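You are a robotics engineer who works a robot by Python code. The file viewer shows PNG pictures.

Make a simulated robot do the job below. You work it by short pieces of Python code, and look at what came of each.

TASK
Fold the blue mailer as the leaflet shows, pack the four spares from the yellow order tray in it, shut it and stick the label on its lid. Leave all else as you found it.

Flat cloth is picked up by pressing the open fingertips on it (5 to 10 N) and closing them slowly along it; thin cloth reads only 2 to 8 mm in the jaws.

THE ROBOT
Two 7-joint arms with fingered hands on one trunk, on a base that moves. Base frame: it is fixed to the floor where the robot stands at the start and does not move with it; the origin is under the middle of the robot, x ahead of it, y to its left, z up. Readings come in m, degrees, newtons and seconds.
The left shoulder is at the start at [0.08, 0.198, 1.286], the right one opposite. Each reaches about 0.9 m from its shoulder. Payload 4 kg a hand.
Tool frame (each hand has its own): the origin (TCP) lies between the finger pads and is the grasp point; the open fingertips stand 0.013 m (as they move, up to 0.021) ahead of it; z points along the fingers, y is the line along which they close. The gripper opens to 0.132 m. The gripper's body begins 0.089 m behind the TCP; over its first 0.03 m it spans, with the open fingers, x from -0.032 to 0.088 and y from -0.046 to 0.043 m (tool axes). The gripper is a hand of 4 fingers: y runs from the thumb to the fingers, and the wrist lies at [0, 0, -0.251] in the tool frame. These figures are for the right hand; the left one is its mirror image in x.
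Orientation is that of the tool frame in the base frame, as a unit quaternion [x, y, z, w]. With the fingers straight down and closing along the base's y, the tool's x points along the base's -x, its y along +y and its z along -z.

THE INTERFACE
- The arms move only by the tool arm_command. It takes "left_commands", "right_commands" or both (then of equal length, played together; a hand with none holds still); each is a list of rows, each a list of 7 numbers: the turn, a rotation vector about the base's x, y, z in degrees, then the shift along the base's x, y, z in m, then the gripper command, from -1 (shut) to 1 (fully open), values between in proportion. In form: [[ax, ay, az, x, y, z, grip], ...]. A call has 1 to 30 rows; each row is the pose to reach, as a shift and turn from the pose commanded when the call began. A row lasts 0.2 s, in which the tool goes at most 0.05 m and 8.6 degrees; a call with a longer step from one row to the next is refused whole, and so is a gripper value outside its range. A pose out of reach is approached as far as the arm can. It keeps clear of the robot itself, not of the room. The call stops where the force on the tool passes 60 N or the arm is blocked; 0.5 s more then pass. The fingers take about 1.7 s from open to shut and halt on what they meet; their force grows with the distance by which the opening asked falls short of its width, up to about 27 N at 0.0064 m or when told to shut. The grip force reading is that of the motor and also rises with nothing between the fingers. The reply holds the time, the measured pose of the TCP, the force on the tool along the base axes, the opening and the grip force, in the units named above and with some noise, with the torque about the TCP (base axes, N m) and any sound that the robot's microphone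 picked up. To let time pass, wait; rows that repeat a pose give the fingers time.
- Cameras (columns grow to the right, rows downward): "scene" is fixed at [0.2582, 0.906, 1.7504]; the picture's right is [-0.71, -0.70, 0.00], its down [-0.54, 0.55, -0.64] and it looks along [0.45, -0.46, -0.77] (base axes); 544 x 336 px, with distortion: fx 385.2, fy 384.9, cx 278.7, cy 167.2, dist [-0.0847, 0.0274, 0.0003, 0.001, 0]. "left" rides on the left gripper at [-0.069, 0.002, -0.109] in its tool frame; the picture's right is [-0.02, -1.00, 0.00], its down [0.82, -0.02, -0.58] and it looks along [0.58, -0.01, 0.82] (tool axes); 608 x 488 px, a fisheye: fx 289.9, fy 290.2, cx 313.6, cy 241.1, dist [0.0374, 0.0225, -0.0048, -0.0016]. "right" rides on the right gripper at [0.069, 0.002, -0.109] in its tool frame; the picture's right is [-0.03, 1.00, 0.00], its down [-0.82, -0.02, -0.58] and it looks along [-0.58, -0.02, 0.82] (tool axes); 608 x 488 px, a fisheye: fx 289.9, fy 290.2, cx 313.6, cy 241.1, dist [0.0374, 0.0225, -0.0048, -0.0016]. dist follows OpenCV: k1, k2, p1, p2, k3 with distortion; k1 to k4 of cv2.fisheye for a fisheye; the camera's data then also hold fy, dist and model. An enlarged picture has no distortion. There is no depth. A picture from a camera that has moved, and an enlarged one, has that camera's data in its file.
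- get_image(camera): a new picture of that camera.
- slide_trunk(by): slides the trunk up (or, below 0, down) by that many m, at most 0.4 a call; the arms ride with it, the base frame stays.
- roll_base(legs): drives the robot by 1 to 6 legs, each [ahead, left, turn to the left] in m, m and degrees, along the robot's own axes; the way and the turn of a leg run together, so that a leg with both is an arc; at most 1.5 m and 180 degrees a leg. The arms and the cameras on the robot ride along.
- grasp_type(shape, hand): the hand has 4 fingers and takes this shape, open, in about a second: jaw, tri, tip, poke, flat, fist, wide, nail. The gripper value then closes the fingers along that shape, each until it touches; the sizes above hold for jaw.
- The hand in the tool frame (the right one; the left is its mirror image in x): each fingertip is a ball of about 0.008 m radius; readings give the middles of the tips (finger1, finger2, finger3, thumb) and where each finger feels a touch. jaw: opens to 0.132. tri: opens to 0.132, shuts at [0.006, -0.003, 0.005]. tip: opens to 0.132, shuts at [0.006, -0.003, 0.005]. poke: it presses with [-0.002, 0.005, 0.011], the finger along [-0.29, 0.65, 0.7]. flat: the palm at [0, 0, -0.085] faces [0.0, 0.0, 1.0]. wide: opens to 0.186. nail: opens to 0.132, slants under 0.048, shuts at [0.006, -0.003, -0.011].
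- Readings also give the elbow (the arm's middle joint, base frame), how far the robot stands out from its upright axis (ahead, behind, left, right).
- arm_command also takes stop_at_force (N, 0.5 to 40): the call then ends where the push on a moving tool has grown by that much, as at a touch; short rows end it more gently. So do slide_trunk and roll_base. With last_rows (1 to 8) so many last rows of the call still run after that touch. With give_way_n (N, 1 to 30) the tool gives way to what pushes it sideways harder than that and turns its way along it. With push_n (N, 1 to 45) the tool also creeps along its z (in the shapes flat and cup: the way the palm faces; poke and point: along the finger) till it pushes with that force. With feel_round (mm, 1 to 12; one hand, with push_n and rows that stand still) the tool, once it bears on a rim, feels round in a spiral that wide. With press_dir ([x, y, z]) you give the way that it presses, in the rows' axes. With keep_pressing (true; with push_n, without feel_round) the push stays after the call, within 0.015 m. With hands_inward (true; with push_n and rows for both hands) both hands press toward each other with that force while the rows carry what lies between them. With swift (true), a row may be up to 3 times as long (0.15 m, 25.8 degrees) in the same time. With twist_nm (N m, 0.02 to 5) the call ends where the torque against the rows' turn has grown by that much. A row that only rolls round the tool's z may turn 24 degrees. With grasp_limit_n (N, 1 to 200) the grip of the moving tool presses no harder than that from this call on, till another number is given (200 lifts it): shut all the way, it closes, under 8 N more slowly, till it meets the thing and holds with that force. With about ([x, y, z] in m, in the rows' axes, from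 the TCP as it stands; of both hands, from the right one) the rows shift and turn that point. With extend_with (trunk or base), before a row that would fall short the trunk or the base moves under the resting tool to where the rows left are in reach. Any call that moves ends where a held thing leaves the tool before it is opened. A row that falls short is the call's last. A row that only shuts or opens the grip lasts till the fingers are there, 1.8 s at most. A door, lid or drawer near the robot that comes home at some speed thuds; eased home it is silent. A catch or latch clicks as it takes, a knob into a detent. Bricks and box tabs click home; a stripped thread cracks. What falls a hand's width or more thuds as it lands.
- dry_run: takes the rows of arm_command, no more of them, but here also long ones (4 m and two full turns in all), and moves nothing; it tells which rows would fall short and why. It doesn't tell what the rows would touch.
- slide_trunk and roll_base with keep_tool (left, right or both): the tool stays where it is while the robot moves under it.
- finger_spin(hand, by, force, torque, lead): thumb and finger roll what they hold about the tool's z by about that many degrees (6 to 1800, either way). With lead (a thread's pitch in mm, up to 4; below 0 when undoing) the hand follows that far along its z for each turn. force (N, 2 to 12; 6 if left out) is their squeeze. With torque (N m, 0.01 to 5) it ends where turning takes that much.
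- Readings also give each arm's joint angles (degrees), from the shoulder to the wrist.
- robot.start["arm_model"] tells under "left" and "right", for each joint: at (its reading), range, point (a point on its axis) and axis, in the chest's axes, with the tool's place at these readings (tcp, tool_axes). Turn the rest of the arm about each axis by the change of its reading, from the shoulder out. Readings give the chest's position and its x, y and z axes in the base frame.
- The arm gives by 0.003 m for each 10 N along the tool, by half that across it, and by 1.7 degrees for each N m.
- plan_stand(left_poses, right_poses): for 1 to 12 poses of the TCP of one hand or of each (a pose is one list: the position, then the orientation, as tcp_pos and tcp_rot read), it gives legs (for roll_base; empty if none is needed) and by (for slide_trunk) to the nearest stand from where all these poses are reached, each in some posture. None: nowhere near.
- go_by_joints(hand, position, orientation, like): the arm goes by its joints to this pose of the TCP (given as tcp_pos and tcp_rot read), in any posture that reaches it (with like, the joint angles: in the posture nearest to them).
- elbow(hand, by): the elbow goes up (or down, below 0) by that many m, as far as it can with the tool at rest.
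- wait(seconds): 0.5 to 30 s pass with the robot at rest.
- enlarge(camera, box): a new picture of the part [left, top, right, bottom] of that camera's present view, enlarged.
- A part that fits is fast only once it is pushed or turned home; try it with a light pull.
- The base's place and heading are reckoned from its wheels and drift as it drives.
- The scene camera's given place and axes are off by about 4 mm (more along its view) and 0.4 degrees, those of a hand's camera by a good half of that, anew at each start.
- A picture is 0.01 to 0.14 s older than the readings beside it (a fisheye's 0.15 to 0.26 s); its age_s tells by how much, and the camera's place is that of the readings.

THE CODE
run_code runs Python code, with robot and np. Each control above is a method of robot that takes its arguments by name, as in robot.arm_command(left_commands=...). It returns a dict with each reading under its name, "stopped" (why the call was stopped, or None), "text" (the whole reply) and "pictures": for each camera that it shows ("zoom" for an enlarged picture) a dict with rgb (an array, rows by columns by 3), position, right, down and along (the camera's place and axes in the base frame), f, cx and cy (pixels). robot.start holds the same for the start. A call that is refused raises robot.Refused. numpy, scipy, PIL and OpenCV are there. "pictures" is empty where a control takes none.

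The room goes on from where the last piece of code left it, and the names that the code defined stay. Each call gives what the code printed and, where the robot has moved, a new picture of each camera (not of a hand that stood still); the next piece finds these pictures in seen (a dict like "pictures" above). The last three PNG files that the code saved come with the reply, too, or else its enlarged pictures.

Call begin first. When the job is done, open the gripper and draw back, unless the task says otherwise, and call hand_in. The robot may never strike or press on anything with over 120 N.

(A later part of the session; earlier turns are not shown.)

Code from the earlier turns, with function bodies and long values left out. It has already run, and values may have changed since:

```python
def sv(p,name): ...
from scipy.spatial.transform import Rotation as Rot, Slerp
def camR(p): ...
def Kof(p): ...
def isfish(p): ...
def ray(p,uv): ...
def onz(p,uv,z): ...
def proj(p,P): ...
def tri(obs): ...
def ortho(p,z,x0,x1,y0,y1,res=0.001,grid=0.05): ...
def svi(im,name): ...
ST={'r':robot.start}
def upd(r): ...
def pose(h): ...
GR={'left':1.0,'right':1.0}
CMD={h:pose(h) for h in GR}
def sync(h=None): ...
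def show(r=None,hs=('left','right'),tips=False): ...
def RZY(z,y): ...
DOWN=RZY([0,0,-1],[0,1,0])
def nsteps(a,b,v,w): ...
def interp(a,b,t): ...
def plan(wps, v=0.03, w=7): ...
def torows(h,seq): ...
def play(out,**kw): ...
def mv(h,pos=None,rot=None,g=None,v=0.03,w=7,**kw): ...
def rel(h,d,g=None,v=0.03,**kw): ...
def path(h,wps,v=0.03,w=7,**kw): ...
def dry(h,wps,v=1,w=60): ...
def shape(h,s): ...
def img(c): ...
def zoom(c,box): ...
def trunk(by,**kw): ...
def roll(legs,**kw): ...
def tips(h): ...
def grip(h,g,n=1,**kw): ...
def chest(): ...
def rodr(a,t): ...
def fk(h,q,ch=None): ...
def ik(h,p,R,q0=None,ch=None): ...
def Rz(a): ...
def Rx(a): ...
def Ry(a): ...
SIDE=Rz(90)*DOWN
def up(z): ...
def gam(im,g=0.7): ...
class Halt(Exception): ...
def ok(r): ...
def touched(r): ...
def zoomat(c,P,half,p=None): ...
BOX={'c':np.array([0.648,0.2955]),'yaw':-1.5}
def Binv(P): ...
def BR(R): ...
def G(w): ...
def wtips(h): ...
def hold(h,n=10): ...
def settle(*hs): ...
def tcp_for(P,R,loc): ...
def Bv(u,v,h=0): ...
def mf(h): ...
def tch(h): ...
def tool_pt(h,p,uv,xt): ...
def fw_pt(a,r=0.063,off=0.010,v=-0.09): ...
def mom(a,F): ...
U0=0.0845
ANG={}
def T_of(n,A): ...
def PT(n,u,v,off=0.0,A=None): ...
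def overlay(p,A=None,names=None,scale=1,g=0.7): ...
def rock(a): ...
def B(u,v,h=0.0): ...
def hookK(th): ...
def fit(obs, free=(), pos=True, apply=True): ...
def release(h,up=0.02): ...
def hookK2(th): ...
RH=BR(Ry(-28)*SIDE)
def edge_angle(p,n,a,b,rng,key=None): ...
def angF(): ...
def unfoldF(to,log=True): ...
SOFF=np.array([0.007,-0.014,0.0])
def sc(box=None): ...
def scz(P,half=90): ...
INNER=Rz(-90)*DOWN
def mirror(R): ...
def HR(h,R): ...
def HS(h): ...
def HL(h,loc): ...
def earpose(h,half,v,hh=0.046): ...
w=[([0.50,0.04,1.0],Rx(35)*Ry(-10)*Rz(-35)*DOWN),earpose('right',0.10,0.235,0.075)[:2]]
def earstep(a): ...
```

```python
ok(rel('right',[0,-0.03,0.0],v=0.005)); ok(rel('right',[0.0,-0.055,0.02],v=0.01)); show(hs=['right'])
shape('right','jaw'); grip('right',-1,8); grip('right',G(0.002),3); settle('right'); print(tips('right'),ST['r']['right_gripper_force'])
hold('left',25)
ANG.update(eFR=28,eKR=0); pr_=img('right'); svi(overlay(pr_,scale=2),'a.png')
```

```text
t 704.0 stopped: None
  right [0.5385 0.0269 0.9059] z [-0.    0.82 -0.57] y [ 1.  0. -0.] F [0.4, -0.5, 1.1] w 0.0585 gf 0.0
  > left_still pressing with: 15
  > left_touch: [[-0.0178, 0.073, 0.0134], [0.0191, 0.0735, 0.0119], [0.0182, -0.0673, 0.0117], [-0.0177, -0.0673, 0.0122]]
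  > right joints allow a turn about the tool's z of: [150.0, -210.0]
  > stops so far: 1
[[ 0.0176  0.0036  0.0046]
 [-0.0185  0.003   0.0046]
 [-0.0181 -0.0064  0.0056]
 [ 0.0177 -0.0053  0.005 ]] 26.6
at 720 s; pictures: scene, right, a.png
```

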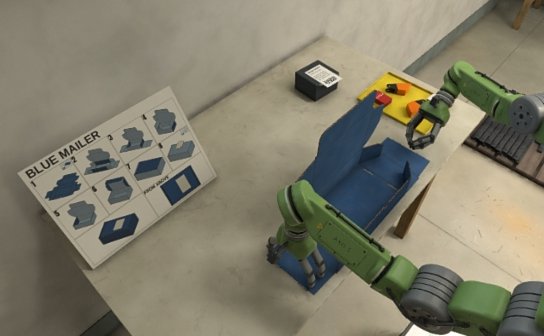

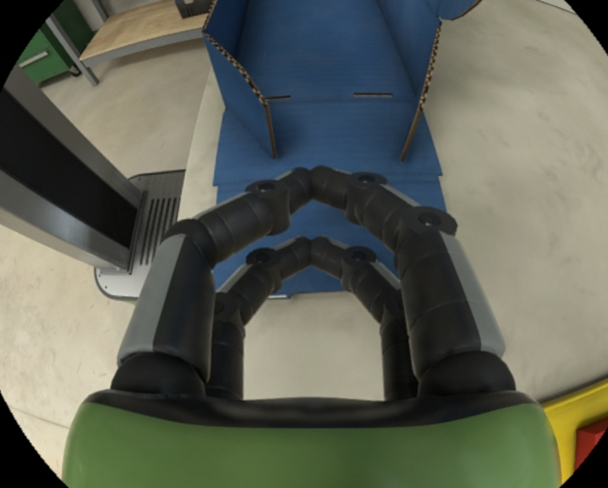

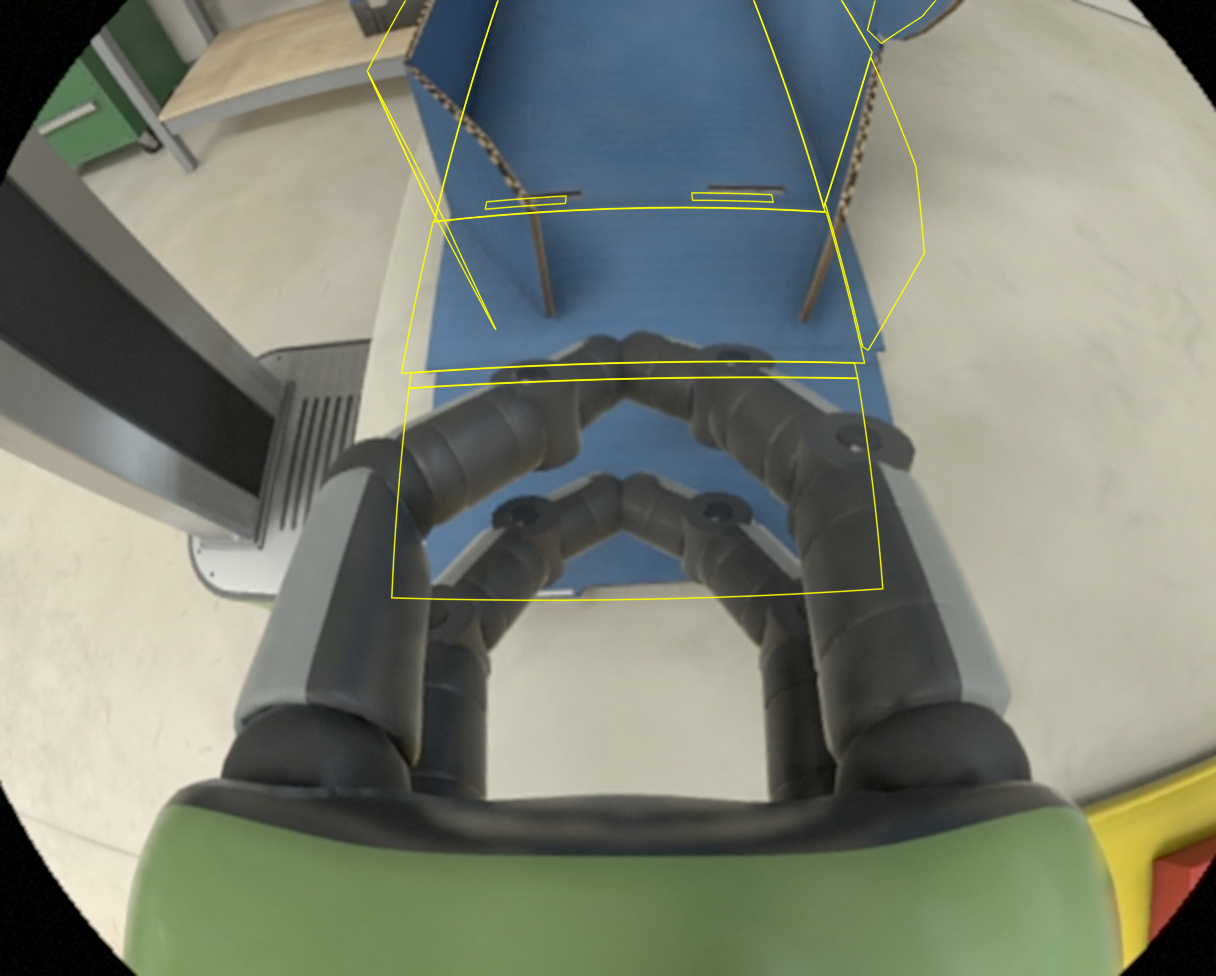

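```python
pl=img('left')
fit([(pr_,(746,188),2,'floor',0.0445,-0.124),(pr_,(580,192),2,'floor',-0.027,-0.124),(pr_,(885,351),2,'oR',0.085,-0.2085),(pr_,(551,316),2,'eFR',-0.089,-0.206),(pr_,(804,321),2,'eKR',0.089,-0.206),
     (pr_,(408,66),2,'F',-0.16,-0.128),(pr_,(880,47),2,'K',0.161,-0.128),(pr_,(530,207),2,'eFR',-0.143,-0.207),(pr_,(843,222),2,'eKR',0.143,-0.207),(pr_,(581,590),2,'iR',-0.028,-0.2905)],free=['F','K','eFR','eKR'])
svi(overlay(pr_,scale=1.5),'a.png'); svi(overlay(pl,scale=1.5),'b.png')
```

```text
box [0.5433 0.297 ] 1.79 {'F': 91.9, 'K': 91.1, 'eFR': 35.3, 'eKR': 22.2} res [0.5 0.7 1.1 1.1 1.8 2.3 0.6 0.9 0.6 0.5]
at 720 s; pictures: a.png, b.png
```

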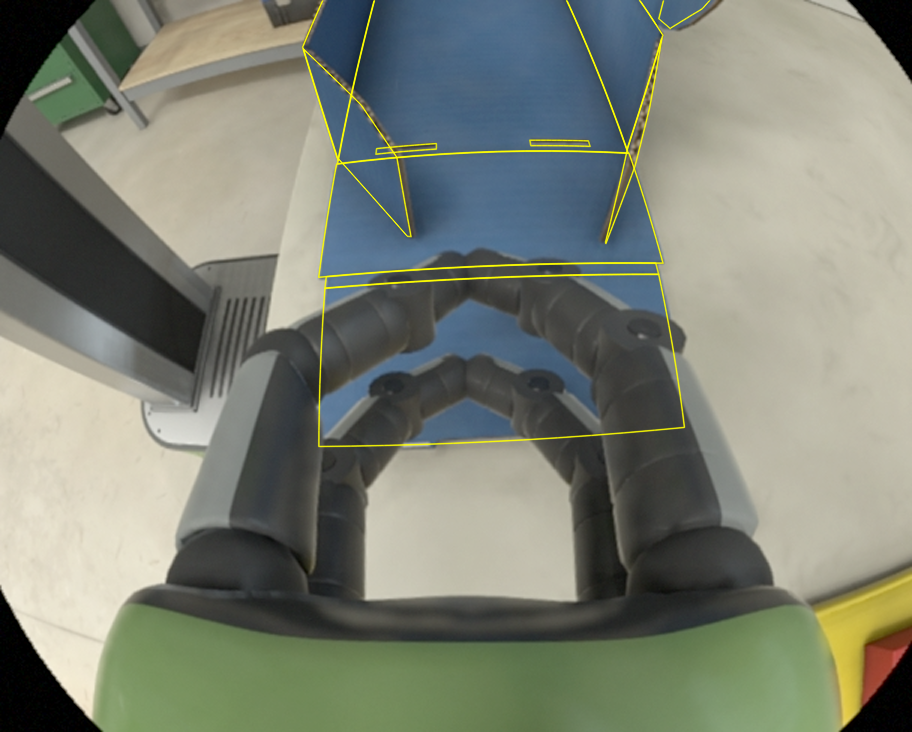

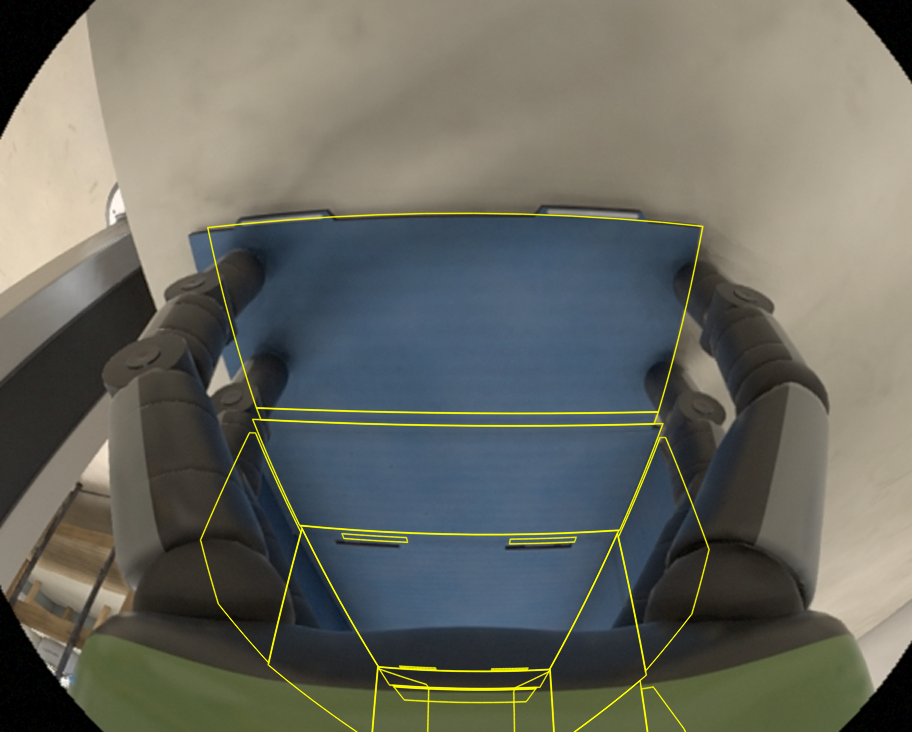

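```python
BOX['yaw']=2.0; BOX['c']=np.array([0.5428,0.2965])
def wedge(h,sgn,a,r=0.055,off=0.011,hh=0.046):
    t=np.radians(a); u=sgn*(U0-r*np.sin(t)+off*np.cos(t)); v=0.128+r*np.cos(t)+off*np.sin(t)
    R=HR(h,Rx(55)*INNER)
    return tcp_for(B(u,HS(h)*v,hh),R,HL(h,[0.018,0,0.005])),R
def wedge_at(h,u,v,hh=0.046):
    R=HR(h,Rx(55)*INNER); return tcp_for(B(u,HS(h)*v,hh),R,HL(h,[0.018,0,0.005])),R
ok(path('right',[wedge_at('right',-0.10,0.24),wedge_at('right',-0.10,0.195),wedge('right',-1,15)],v=0.012,stop_at_force=4))
for a in (35,50,65,80,95,110,120,126):
    ok(path('right',[wedge('right',-1,a)],v=0.005)); settle(); print(a,mf('right'),mf('left'),[t is not None for t in (tch('right') or [])])
ANG['eFR']=126; svi(overlay(img('right'),scale=1.5),'a.png')
ok(path('right',[wedge('right',-1,a) for a in (110,95,80)]+[wedge_at('right',-0.03,0.225,0.06)],v=0.008))
ANG['eFR']=93; svi(overlay(img('right'),scale=1.5),'b.png')
```

```text
35 [-0.33 -0.21  0.08] [ 1.84 -0.97 23.97] []
50 [-0.55 -0.42 -0.08] [ 0.67 -0.82 24.04] [True, False, False, False]
65 [-0.67 -0.94  0.44] [ 1.14  0.46 25.2 ] []
80 [-0.62 -0.8   0.01] [ 1.96 -0.15 25.38] []
95 [ 0.13 -1.22 -0.31] [ 1.68 -0.29 25.09] []
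110 [ 0.21 -0.88 -0.39] [ 2.34 -0.06 25.8 ] []
120 [ 0.11 -0.84  0.07] [ 2.31 -0.66 25.4 ] []
126 [ 0.52 -0.91  0.05] [ 3.01 -0.21 25.27] []
at 743 s; pictures: scene, right, a.png, b.png
```

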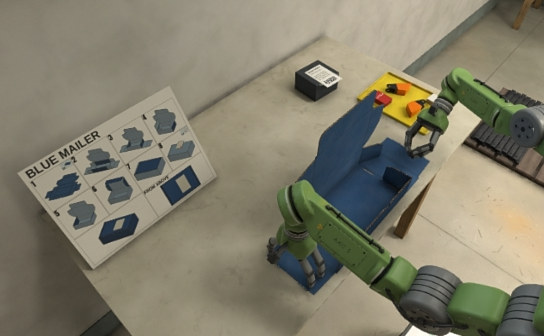

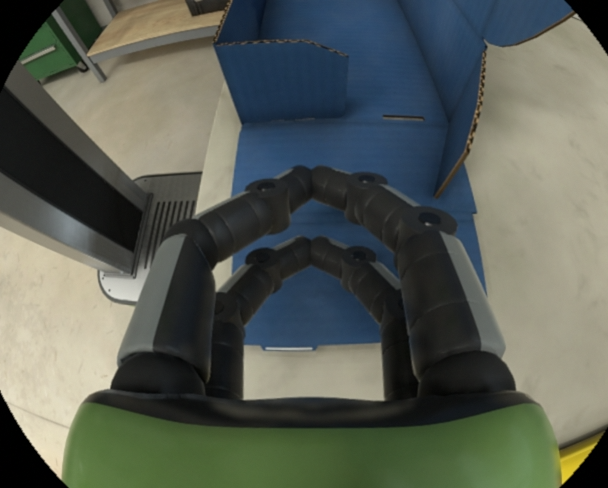

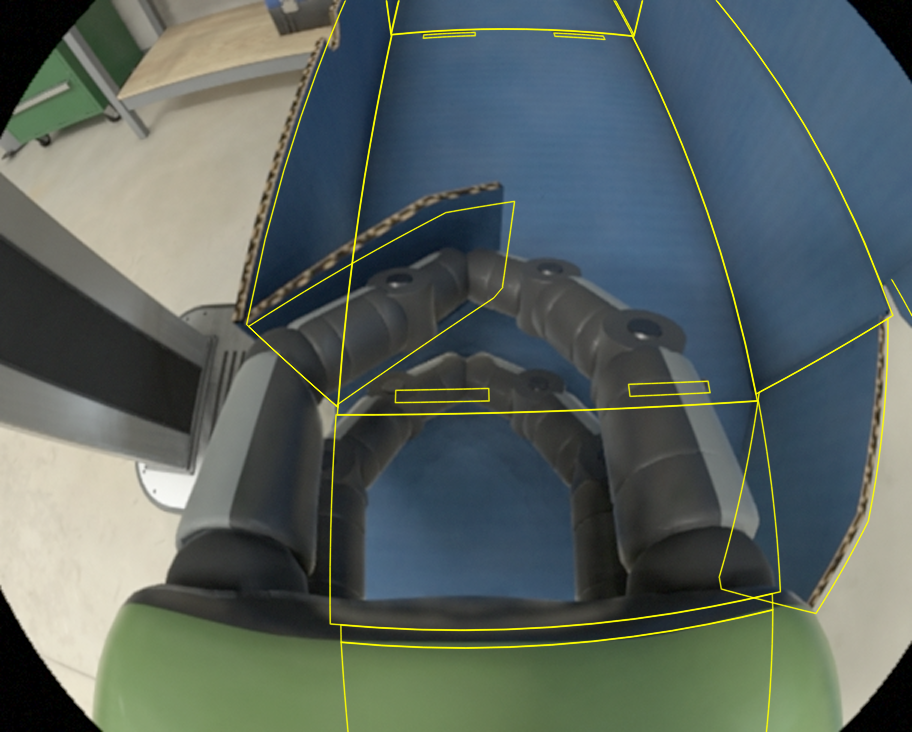

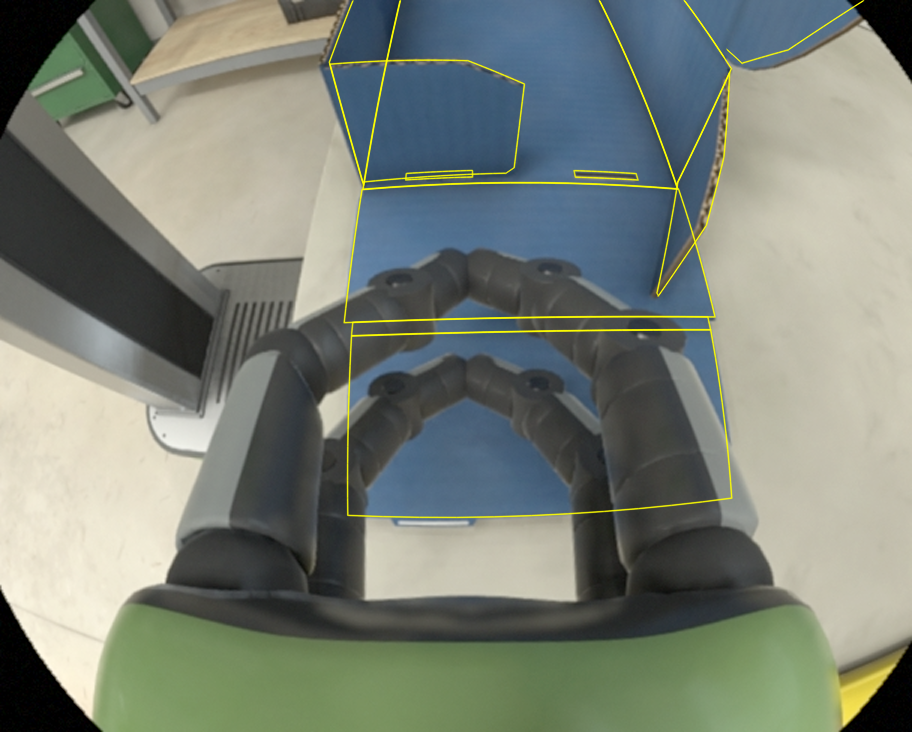

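```python
def wedgeK(h,a):
    t=np.radians(a); r=np.interp(a,[60,110],[0.055,0.060]); off=0.011; yaw=np.interp(a,[70,120],[0,8])
    u=U0-r*np.sin(t)+off*np.cos(t); v=0.128+r*np.cos(t)+off*np.sin(t)
    R=HR(h,Rz(-yaw)*Rx(55)*INNER)
    return tcp_for(B(u,HS(h)*v,0.046),R,HL(h,[0.018,0,0.005])),R
w=[wedge_at('right',0.0,0.245,0.05),wedge_at('right',0.105,0.245),wedge_at('right',0.105,0.195),wedgeK('right',10)]
print(dry('right',w))
ok(path('right',w,v=0.012,stop_at_force=4))
for a in (25,45,65,80,95,110,120,127):
    ok(path('right',[wedgeK('right',a)],v=0.005)); settle(); print(a,mf('right'),mf('left'),[t is not None for t in (tch('right') or [])])
ANG['eKR']=130; svi(overlay(img('right'),scale=1.5),'a.png')
ok(path('right',[wedgeK('right',a) for a in (110,95,80)]+[wedge_at('right',0.0,0.215,0.07)],v=0.008))
ANG['eKR']=93; svi(overlay(img('right'),scale=1.5),'b.png')
```

```text
right hand would fall short: row 2, 3, 4 (row 2: the arm is stretched; short by 0.067 m and 0.0 degrees; the last pose is in reach with the trunk moved by -0.05 m; with extend_with the robot looks for a place from which the rows are in reach)
right fingertips at the last pose, as now bent (base frame): [[0.64, 0.117, 0.899], [0.64, 0.096, 0.869], [0.631, 0.096, 0.869], [0.631, 0.117, 0.9]]
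!! deviates right [-0.0431 -0.0626  0.0039] 0.29262189761887525
t 746.5 stopped: None
  left [0.5425 0.5531 0.8645] z [-0.01 -0.   -1.  ] y [-1.   -0.01  0.01] F [2.2, -0.7, 24.1] w 0.1194 gf 0.1
  right [0.5924 0.0385 0.89  ] z [-0.03  0.82 -0.57] y [ 1.    0.04 -0.  ] F [0.7, 0.2, 0.2] w 0.0001 gf 27.0
  > left_still pressing with: 25
  > left_touch: [[-0.0187, 0.0738, 0.0114], [0.0182, 0.0729, 0.0123], [0.0182, -0.0683, 0.0113], [-0.0191, -0.0682, 0.0116]]
  > right hand out of reach, approached as far as the arm can: row 8 (row 8: the arm is stretched; short by 0.009 m and 0.0 degrees)
  > right joints allow a turn about the tool's z of: [160.0, -180.0]
  > stops so far: 1
Traceback (most recent call last):
  File "code61", line 8, in <module>
    ok(path('right',w,v=0.012,stop_at_force=4))
    ~~^^^^^^^^^^^^^^^^^^^^^^^^^^^^^^^^^^^^^^^^^
  File "code17", line 4, in ok
    show(r); raise Halt()
             ^^^^^^^^^^^^
Halt
at 746 s; pictures: scene, right
```

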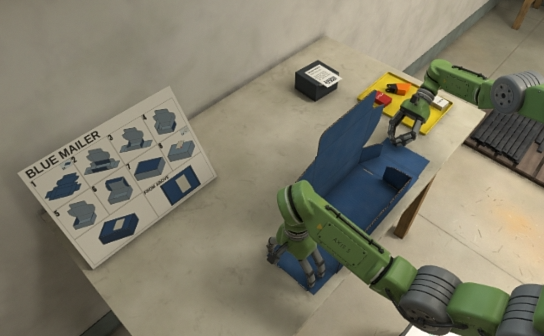

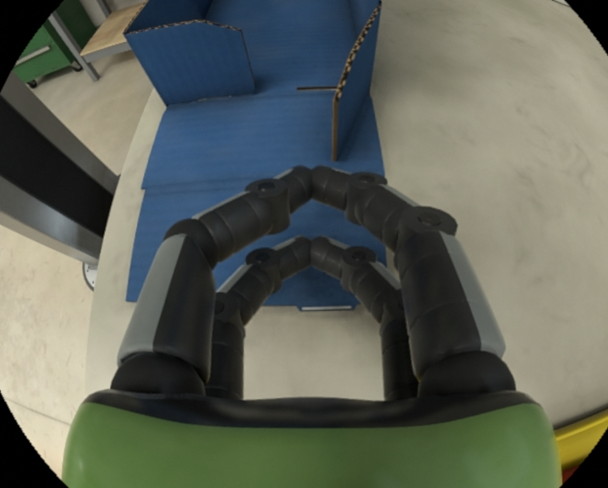

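```python
def chk(h,wps,v=0.08,w=20):
    o=plan({h:wps},v,w)[h]
    if len(o)>30: o=plan({h:wps},1,170)[h]
    t=robot.dry_run(**{h+'_commands':torows(h,o)})['text']
    if not t.startswith('every row'): print(t); raise Halt()
def go(h,wps,**kw):
    chk(h,wps); return ok(path(h,wps,**kw))
def press_at(h,P,R,n,g=None):
    go(h,[(np.array(P)+[0,0,0.028],R,g)],v=0.02)
    if g is not None: grip(h,g,3)
    touched(rel(h,[0,0,-0.028],v=0.002,stop_at_force=3)); hold(h,n)
sync('right'); ok(rel('right',[-0.04,0,0.05]))
release('left',0.03); ok(rel('left',[0,0.02,0.06]))
roll([[0.07,0,0]],keep_tool='both'); upd(robot.wait(seconds=1.5)); sync(); show(); print(ST['r']['robot x, y, heading'],ST['r']['chest position'])
BOX['yaw']=2.2
press_at('left',B(-0.002,0.260),BR(SIDE),25)
go('right',[wedge_at('right',0.04,0.25,0.06)]); settle('right')
ANG.update(eKR=22,F=90.5); svi(overlay(img('right'),scale=1.5),'a.png')
```

```text
t 754.8 stopped: None
  left [0.5373 0.5756 0.9416] z [ 0. -0. -1.] y [-1.   -0.01 -0.  ] F [-0.3, 0.1, 0.4] w 0.1192 gf 0.1
  right [0.5507 0.0407 0.941 ] z [-0.03  0.82 -0.57] y [ 1.    0.04 -0.01] F [-0.2, 0.4, -0.1] w 0.0001 gf 26.8
  > left_mean force: [0.24, -0.03, -0.22]
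  > right_mean force: [-0.1, -0.14, 0.3]
  > stops so far: 1
[0.0801, 0.2966, 0.1] [0.0806, 0.2992, 1.3445]
at 762 s; pictures: scene, right, left, a.png
```

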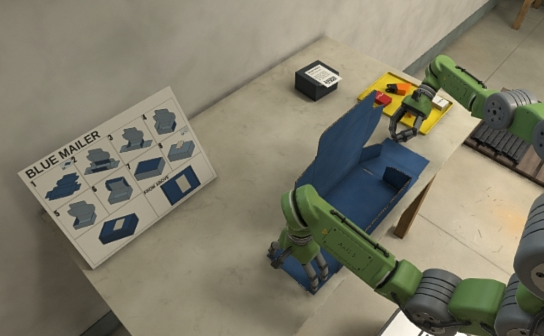

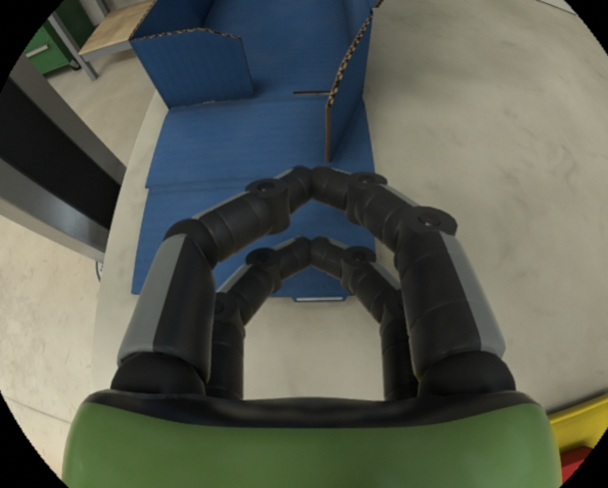

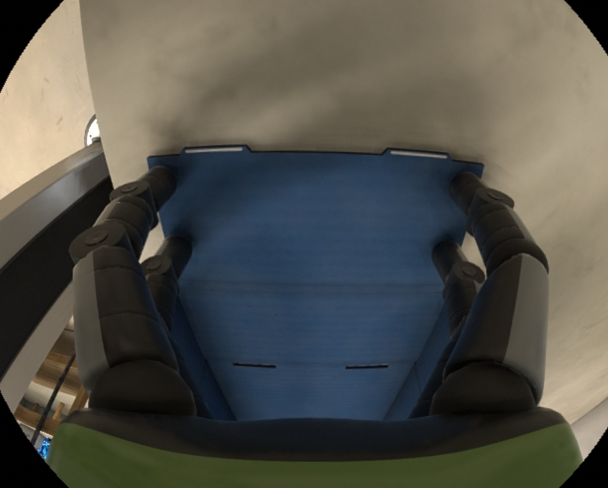

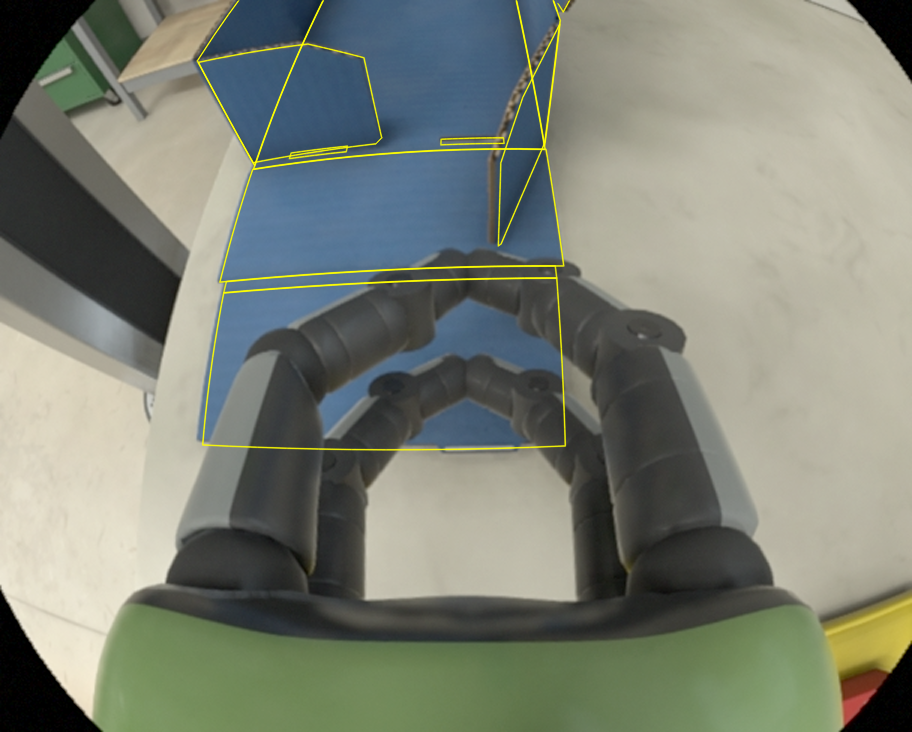

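```python
BOX['c']=np.array([0.5418,0.2975]); BOX['yaw']=2.0
w=[wedge_at('right',0.098,0.24,0.05),wedge_at('right',0.098,0.195),wedgeK('right',10)]
chk('right',w+[wedgeK('right',a) for a in (45,90,127)])
go('right',w,v=0.012,stop_at_force=4)
for a in (25,45,65,80,95,110,120,127):
    ok(path('right',[wedgeK('right',a)],v=0.005)); settle(); print(a,mf('right'),mf('left'),[t is not None for t in (tch('right') or [])])
ANG['eKR']=130; svi(overlay(img('right'),scale=1.5),'a.png')
ok(path('right',[wedgeK('right',a) for a in (110,95,80)]+[wedge_at('right',0.0,0.205,0.085)],v=0.008))
ANG['eKR']=93; svi(overlay(img('right'),scale=1.5),'b.png')
```

```text
25 [ 0.83 -1.13  0.64] [-1.74  0.   25.11] [False, False, False, True]
45 [ 2.45 -2.64  1.12] [ 0.4   0.66 24.19] []
65 [ 1.46 -1.86  0.13] [ 1.07  2.06 24.32] []
80 [ 0.81 -1.35 -0.17] [ 2.29  1.74 23.94] []
95 [-0.26 -0.85  0.23] [ 2.64  0.79 26.34] []
110 [-0.39 -0.86 -0.6 ] [ 1.96  1.   26.36] []
120 [-0.07 -0.98  0.54] [ 1.23  1.1  26.57] [False, False, False, True]
127 [-0.71 -1.76  0.61] [ 1.99  1.28 25.8 ] [True, False, False, False]
at 786 s; pictures: scene, right, a.png, b.png
```

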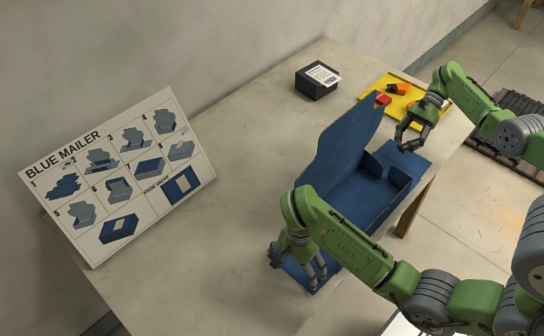

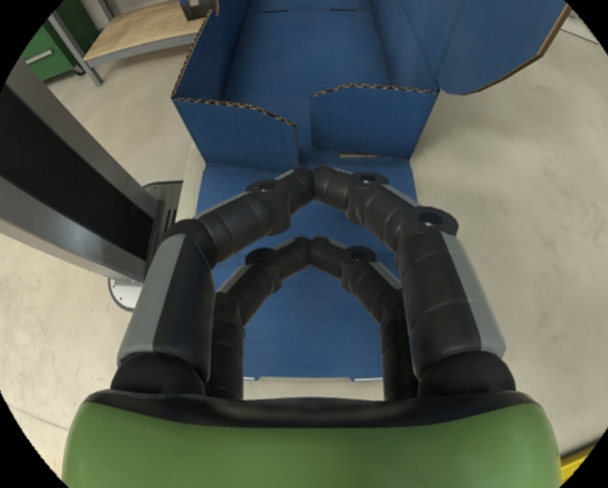

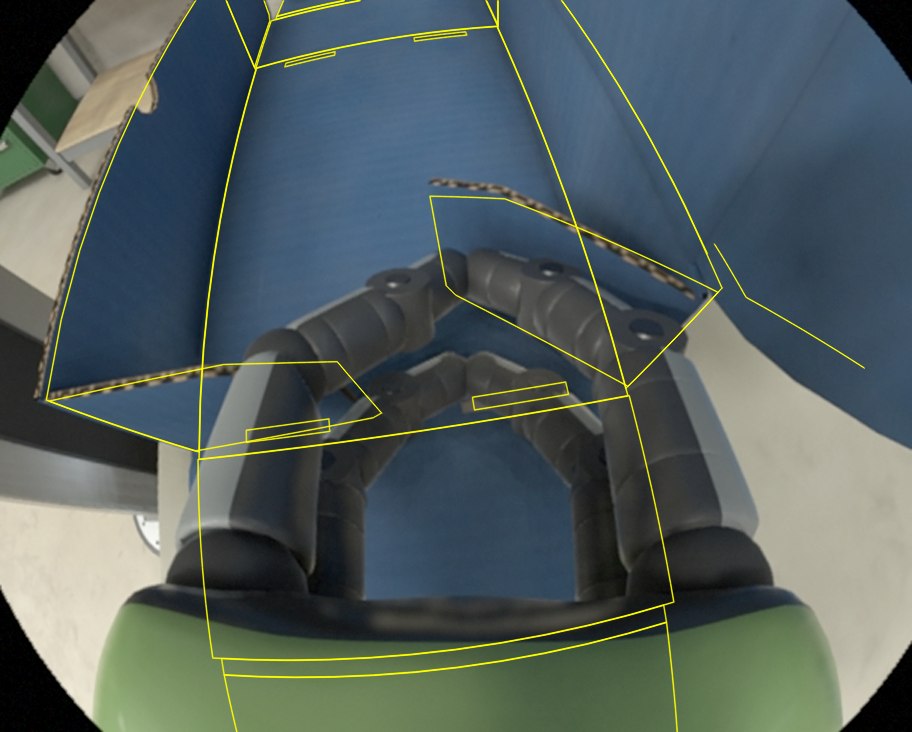

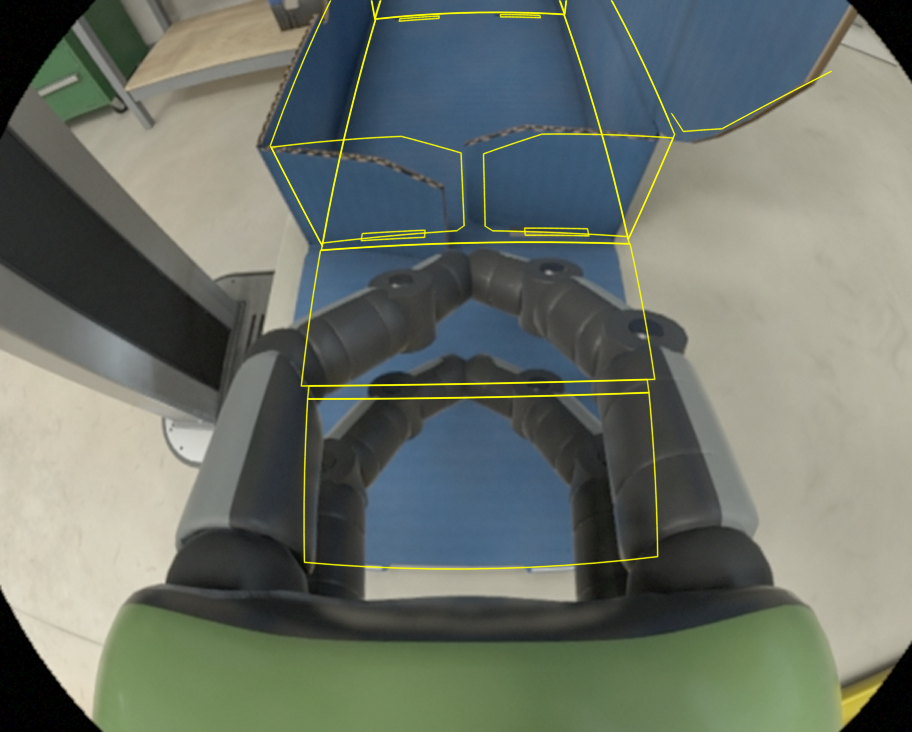

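```python
BOX['c']=np.array([0.5402,0.2975]); BOX['yaw']=1.5
go('right',[wedge_at('right',-0.004,0.17)],v=0.01)
for v in (0.135,0.11,0.092):
    ok(path('right',[wedge_at('right',-0.002,v)],v=0.005)); settle(); print(v,mf('right'))
ANG.update(eFR=110,eKR=110); svi(overlay(img('right'),scale=1.5),'a.png')
ok(path('right',[wedge_at('right',-0.002,0.16),wedge_at('right',0.0,0.205,0.085)],v=0.008))
ANG.update(eFR=93,eKR=98); svi(overlay(img('right'),scale=1.5),'b.png')
```

```text
0.135 [ 0.13 -0.25 -0.33]
0.11 [ 0.12 -0.04 -0.26]
0.092 [ 0.3  -0.65  0.05]
at 798 s; pictures: scene, right, a.png, b.png
```

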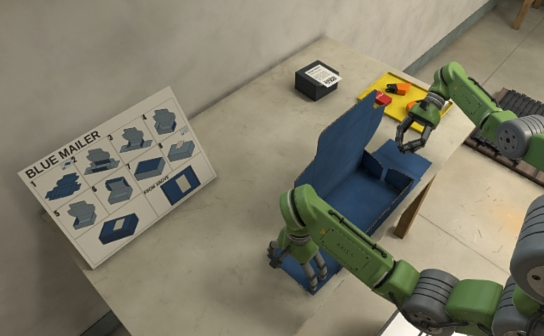

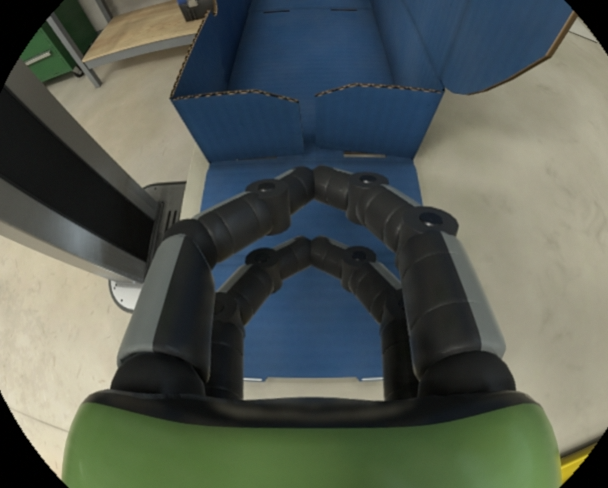

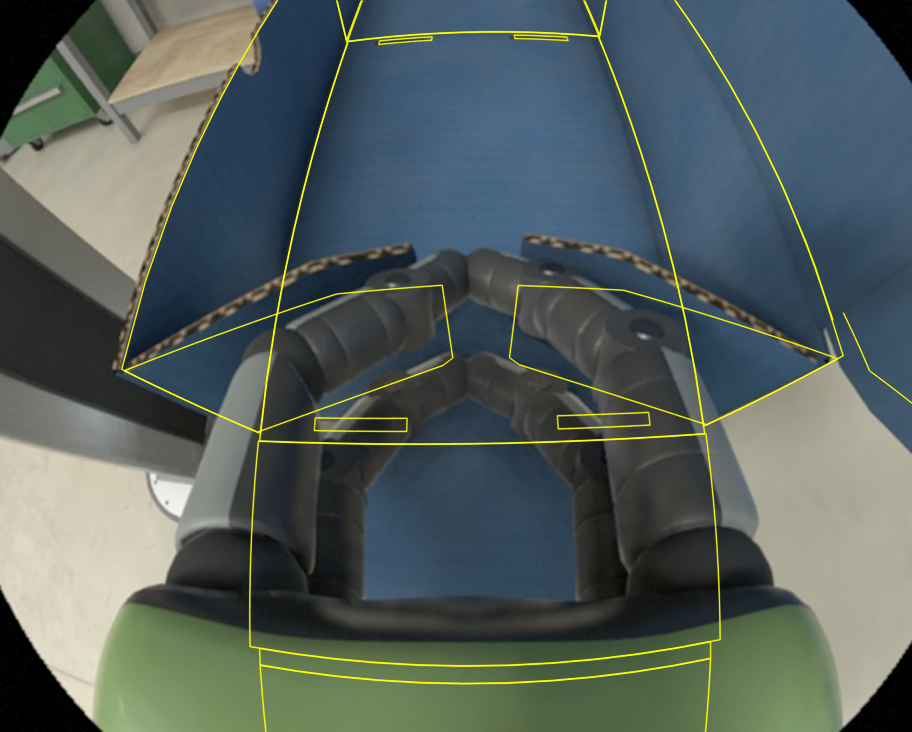

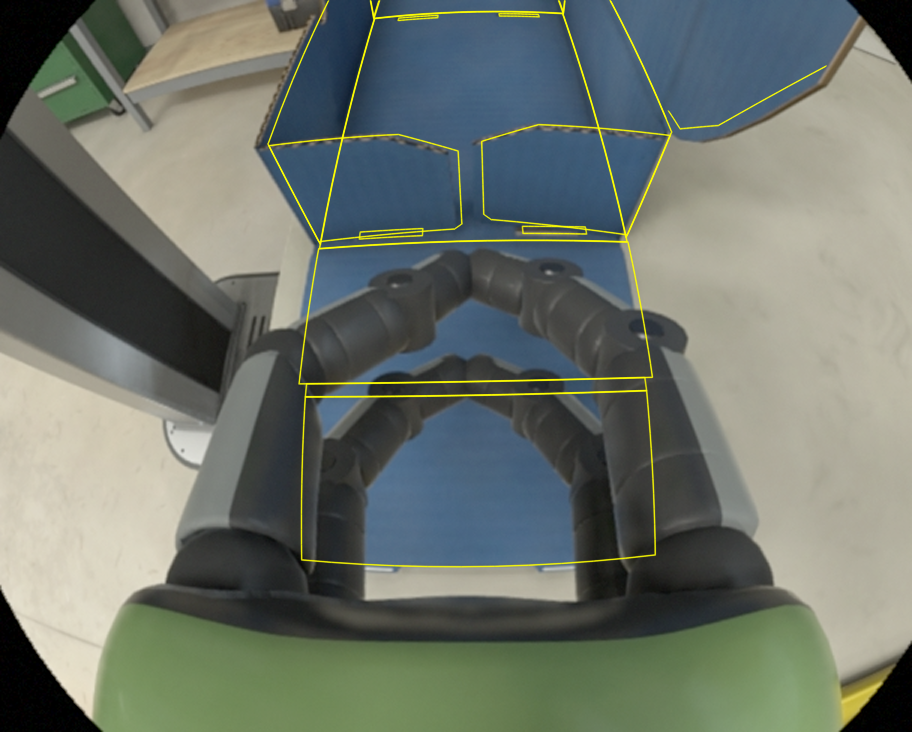

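```python
BOX['c']=np.array([0.5395,0.2965]); ANG.update(eFR=92,eKR=97,F=89.5,K=91)
go('right',[(B(0,-0.26,0.10),HR('right',INNER),G(0.12))]); grip('right',G(0.12),6); settle('right')
press_at('right',B(0,-0.260),HR('right',INNER),25)
release('left',0.03); ok(rel('left',[0,0.02,0.07]))
go('left',[(B(-0.01,0.29,0.11),HR('left',Rx(25)*DOWN),-1),wedge_at('left',-0.02,0.25,0.07)]); grip('left',-1,4); settle('left'); print(ST['r']['left_joint angles'],tips('left'))
pl=img('left'); svi(overlay(pl,scale=2),'a.png')
```

```text
[37.2, -7.0, 72.2, 13.9, 103.2, -144.9, 25.9] [[-0.0181  0.0043  0.0047]
 [ 0.0176  0.005   0.0047]
 [ 0.0183 -0.0052  0.0052]
 [-0.0182 -0.0045  0.005 ]]
at 820 s; pictures: scene, right, left, a.png
```

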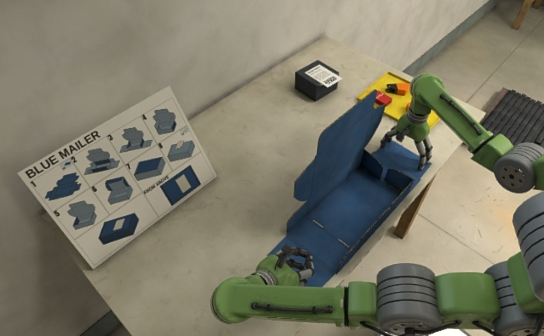

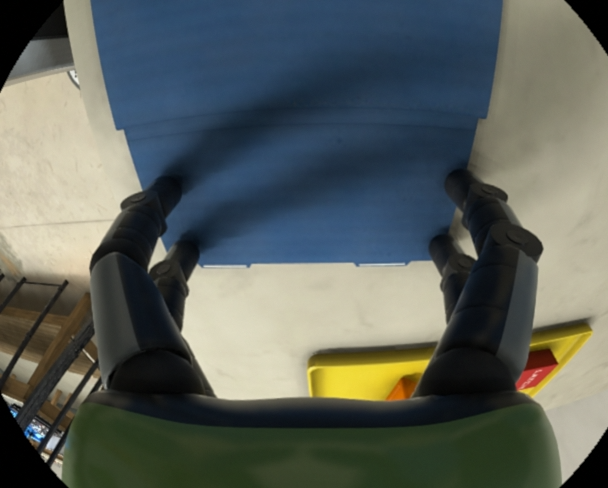

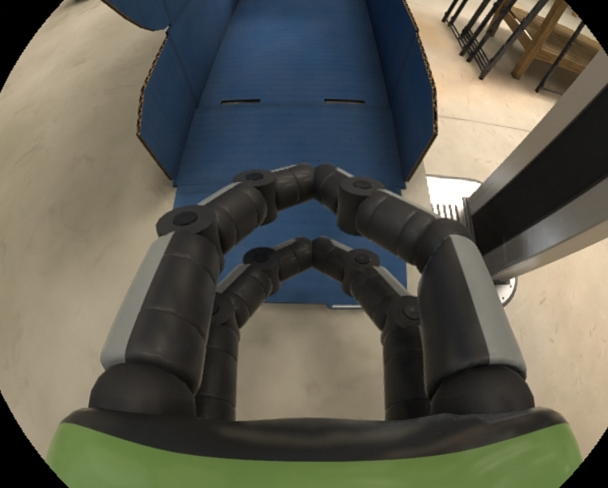

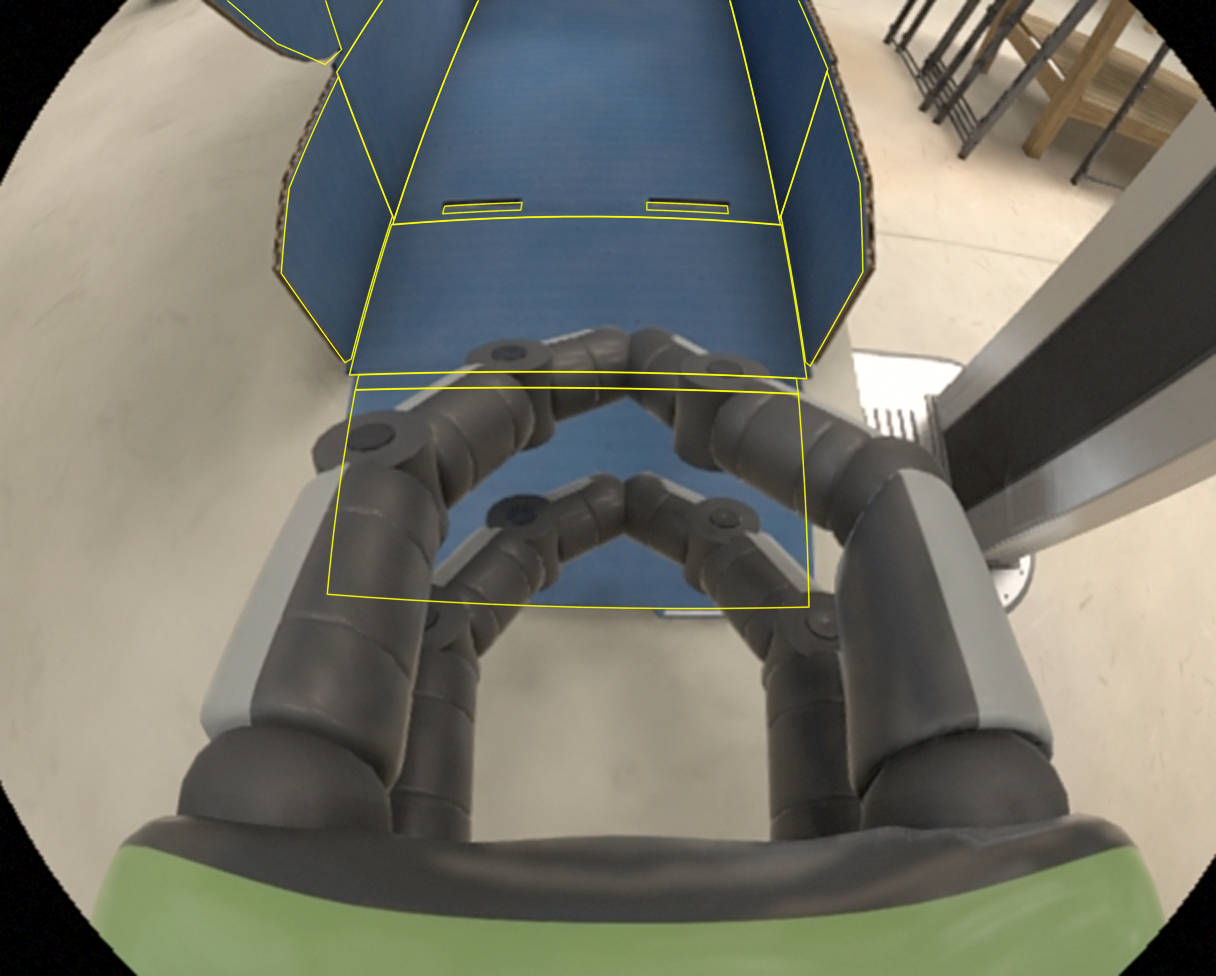

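```python
h='left'
w=[wedge_at(h,-0.115,0.245),wedge_at(h,-0.115,0.194),wedge_at(h,-0.075,0.190)]
wK=[wedge_at(h,0.0,0.245,0.05),wedge_at(h,0.115,0.245),wedge_at(h,0.115,0.194),wedge_at(h,0.075,0.190)]
chk(h,w+[wedge(h,-1,a) for a in (45,90,128)]+wK+[wedgeK(h,127)])
ok(path(h,w[:2],v=0.012,stop_at_force=4)); ok(path(h,w[2:],v=0.005)); settle(); print(mf(h))
for a in (25,45,65,80,95,110,120,128):
    ok(path(h,[wedge(h,-1,a)],v=0.005)); settle(); print(a,mf(h),mf('right'))
ANG['eFL']=133; svi(overlay(img(h),scale=1.5),'a.png')
ok(path(h,[wedge(h,-1,a) for a in (110,95,80)]+[wedge_at(h,-0.03,0.225,0.06)],v=0.008))
ANG['eFL']=95; svi(overlay(img(h),scale=1.5),'b.png')
```

```text
[-1.08  0.28  0.42]
25 [-0.84  0.65 -0.78] [ 4.07  0.86 24.36]
45 [-0.46  0.56 -0.01] [ 3.85  0.09 24.05]
65 [-0.26  0.79  0.04] [ 3.55  0.4  24.41]
80 [-0.47  0.85  0.31] [ 3.9   0.86 24.52]
95 [-0.3   0.5  -0.01] [ 3.66  0.   25.18]
110 [ 0.2   0.71 -0.21] [ 4.76  0.23 24.77]
120 [ 0.28  1.07 -0.02] [ 3.57  0.58 24.73]
128 [0.17 0.74 0.08] [ 3.53 -0.08 25.22]
at 845 s; pictures: scene, left, a.png, b.png
```

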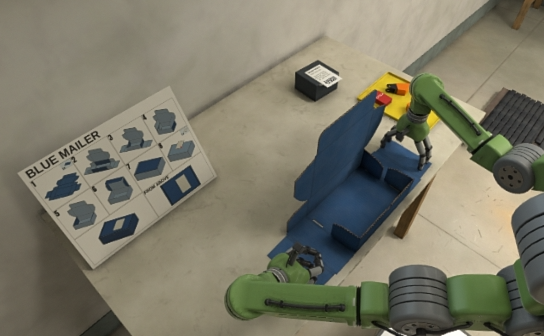

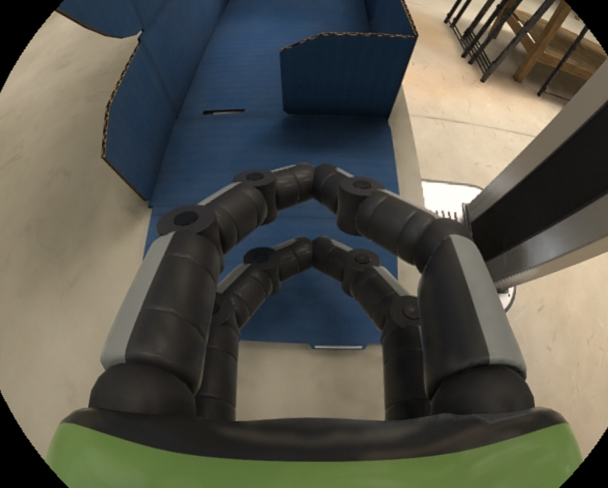

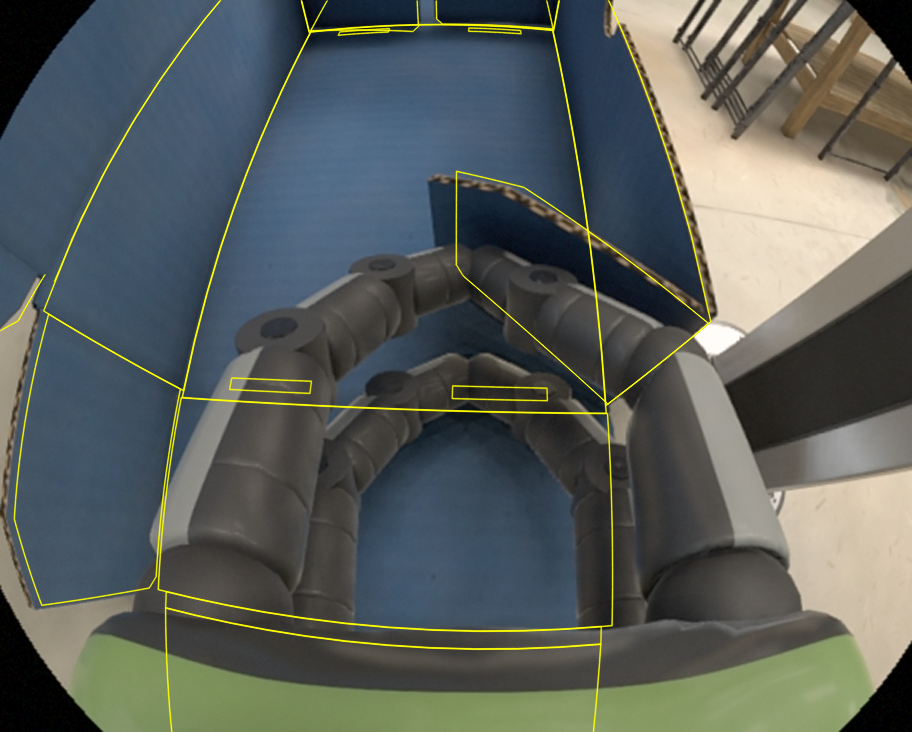

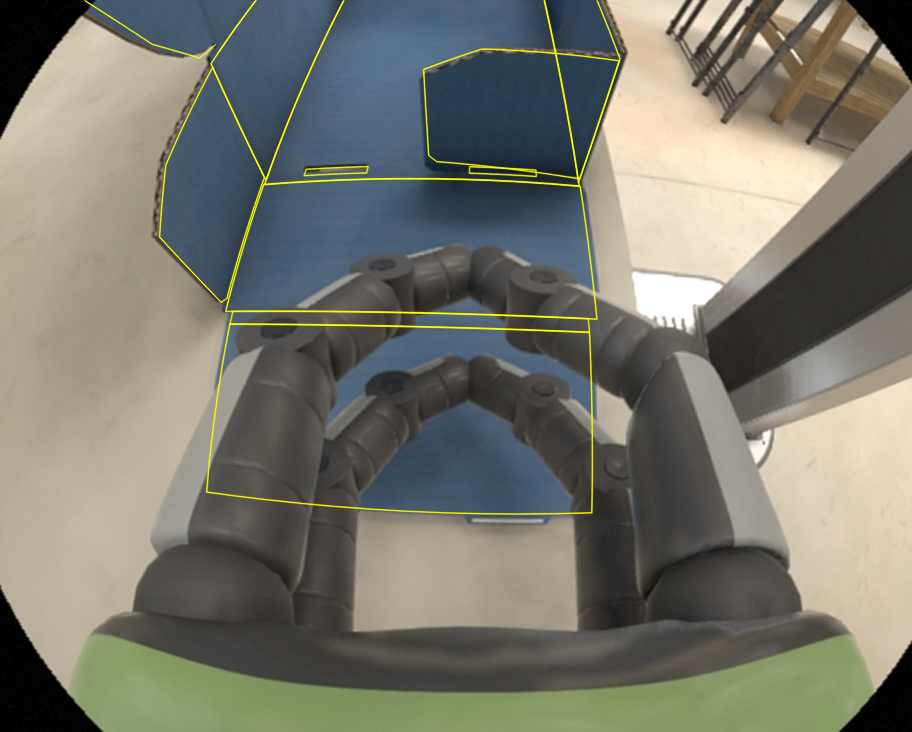

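```python
ok(path(h,wK[:3],v=0.012,stop_at_force=4)); ok(path(h,wK[3:],v=0.005)); settle(); print(mf(h))
for a in (25,45,65,80,95,110,120,127):
    ok(path(h,[wedgeK(h,a)],v=0.005)); settle(); print(a,mf(h),mf('right'))
ok(path(h,[wedgeK(h,a) for a in (110,95,80)]+[wedge_at(h,0.0,0.17),wedge_at(h,0.0,0.135)],v=0.008))
ok(path(h,[wedge_at(h,-0.002,0.088)],v=0.005)); settle(); print(mf(h))
ok(path(h,[wedge_at(h,-0.002,0.16),wedge_at(h,0.0,0.205,0.085)],v=0.008))
ANG.update(eFL=93,eKL=95); svi(overlay(img(h),scale=2),'b.png')
svi(overlay(scz(B(0,0,0.08),130),scale=2),'a.png')
```

```text
[0.63 0.51 0.07]
25 [0.4  0.77 0.21] [ 3.81  1.27 24.42]
45 [ 1.14  0.27 -0.58] [ 3.03  0.66 24.58]
65 [ 0.24  0.6  -0.54] [ 3.16 -0.19 24.41]
80 [0.41 0.59 0.02] [ 2.59  0.21 24.09]
95 [0.54 0.78 0.22] [ 2.76  1.09 24.59]
110 [-0.13  0.74  0.39] [ 3.6   1.25 24.39]
120 [0.21 0.91 0.59] [ 2.46  0.41 24.29]
127 [-0.39  1.34  0.44] [ 3.29  0.39 24.78]
[-0.06  0.78 -0.01]
at 880 s; pictures: scene, left, b.png, a.png
```

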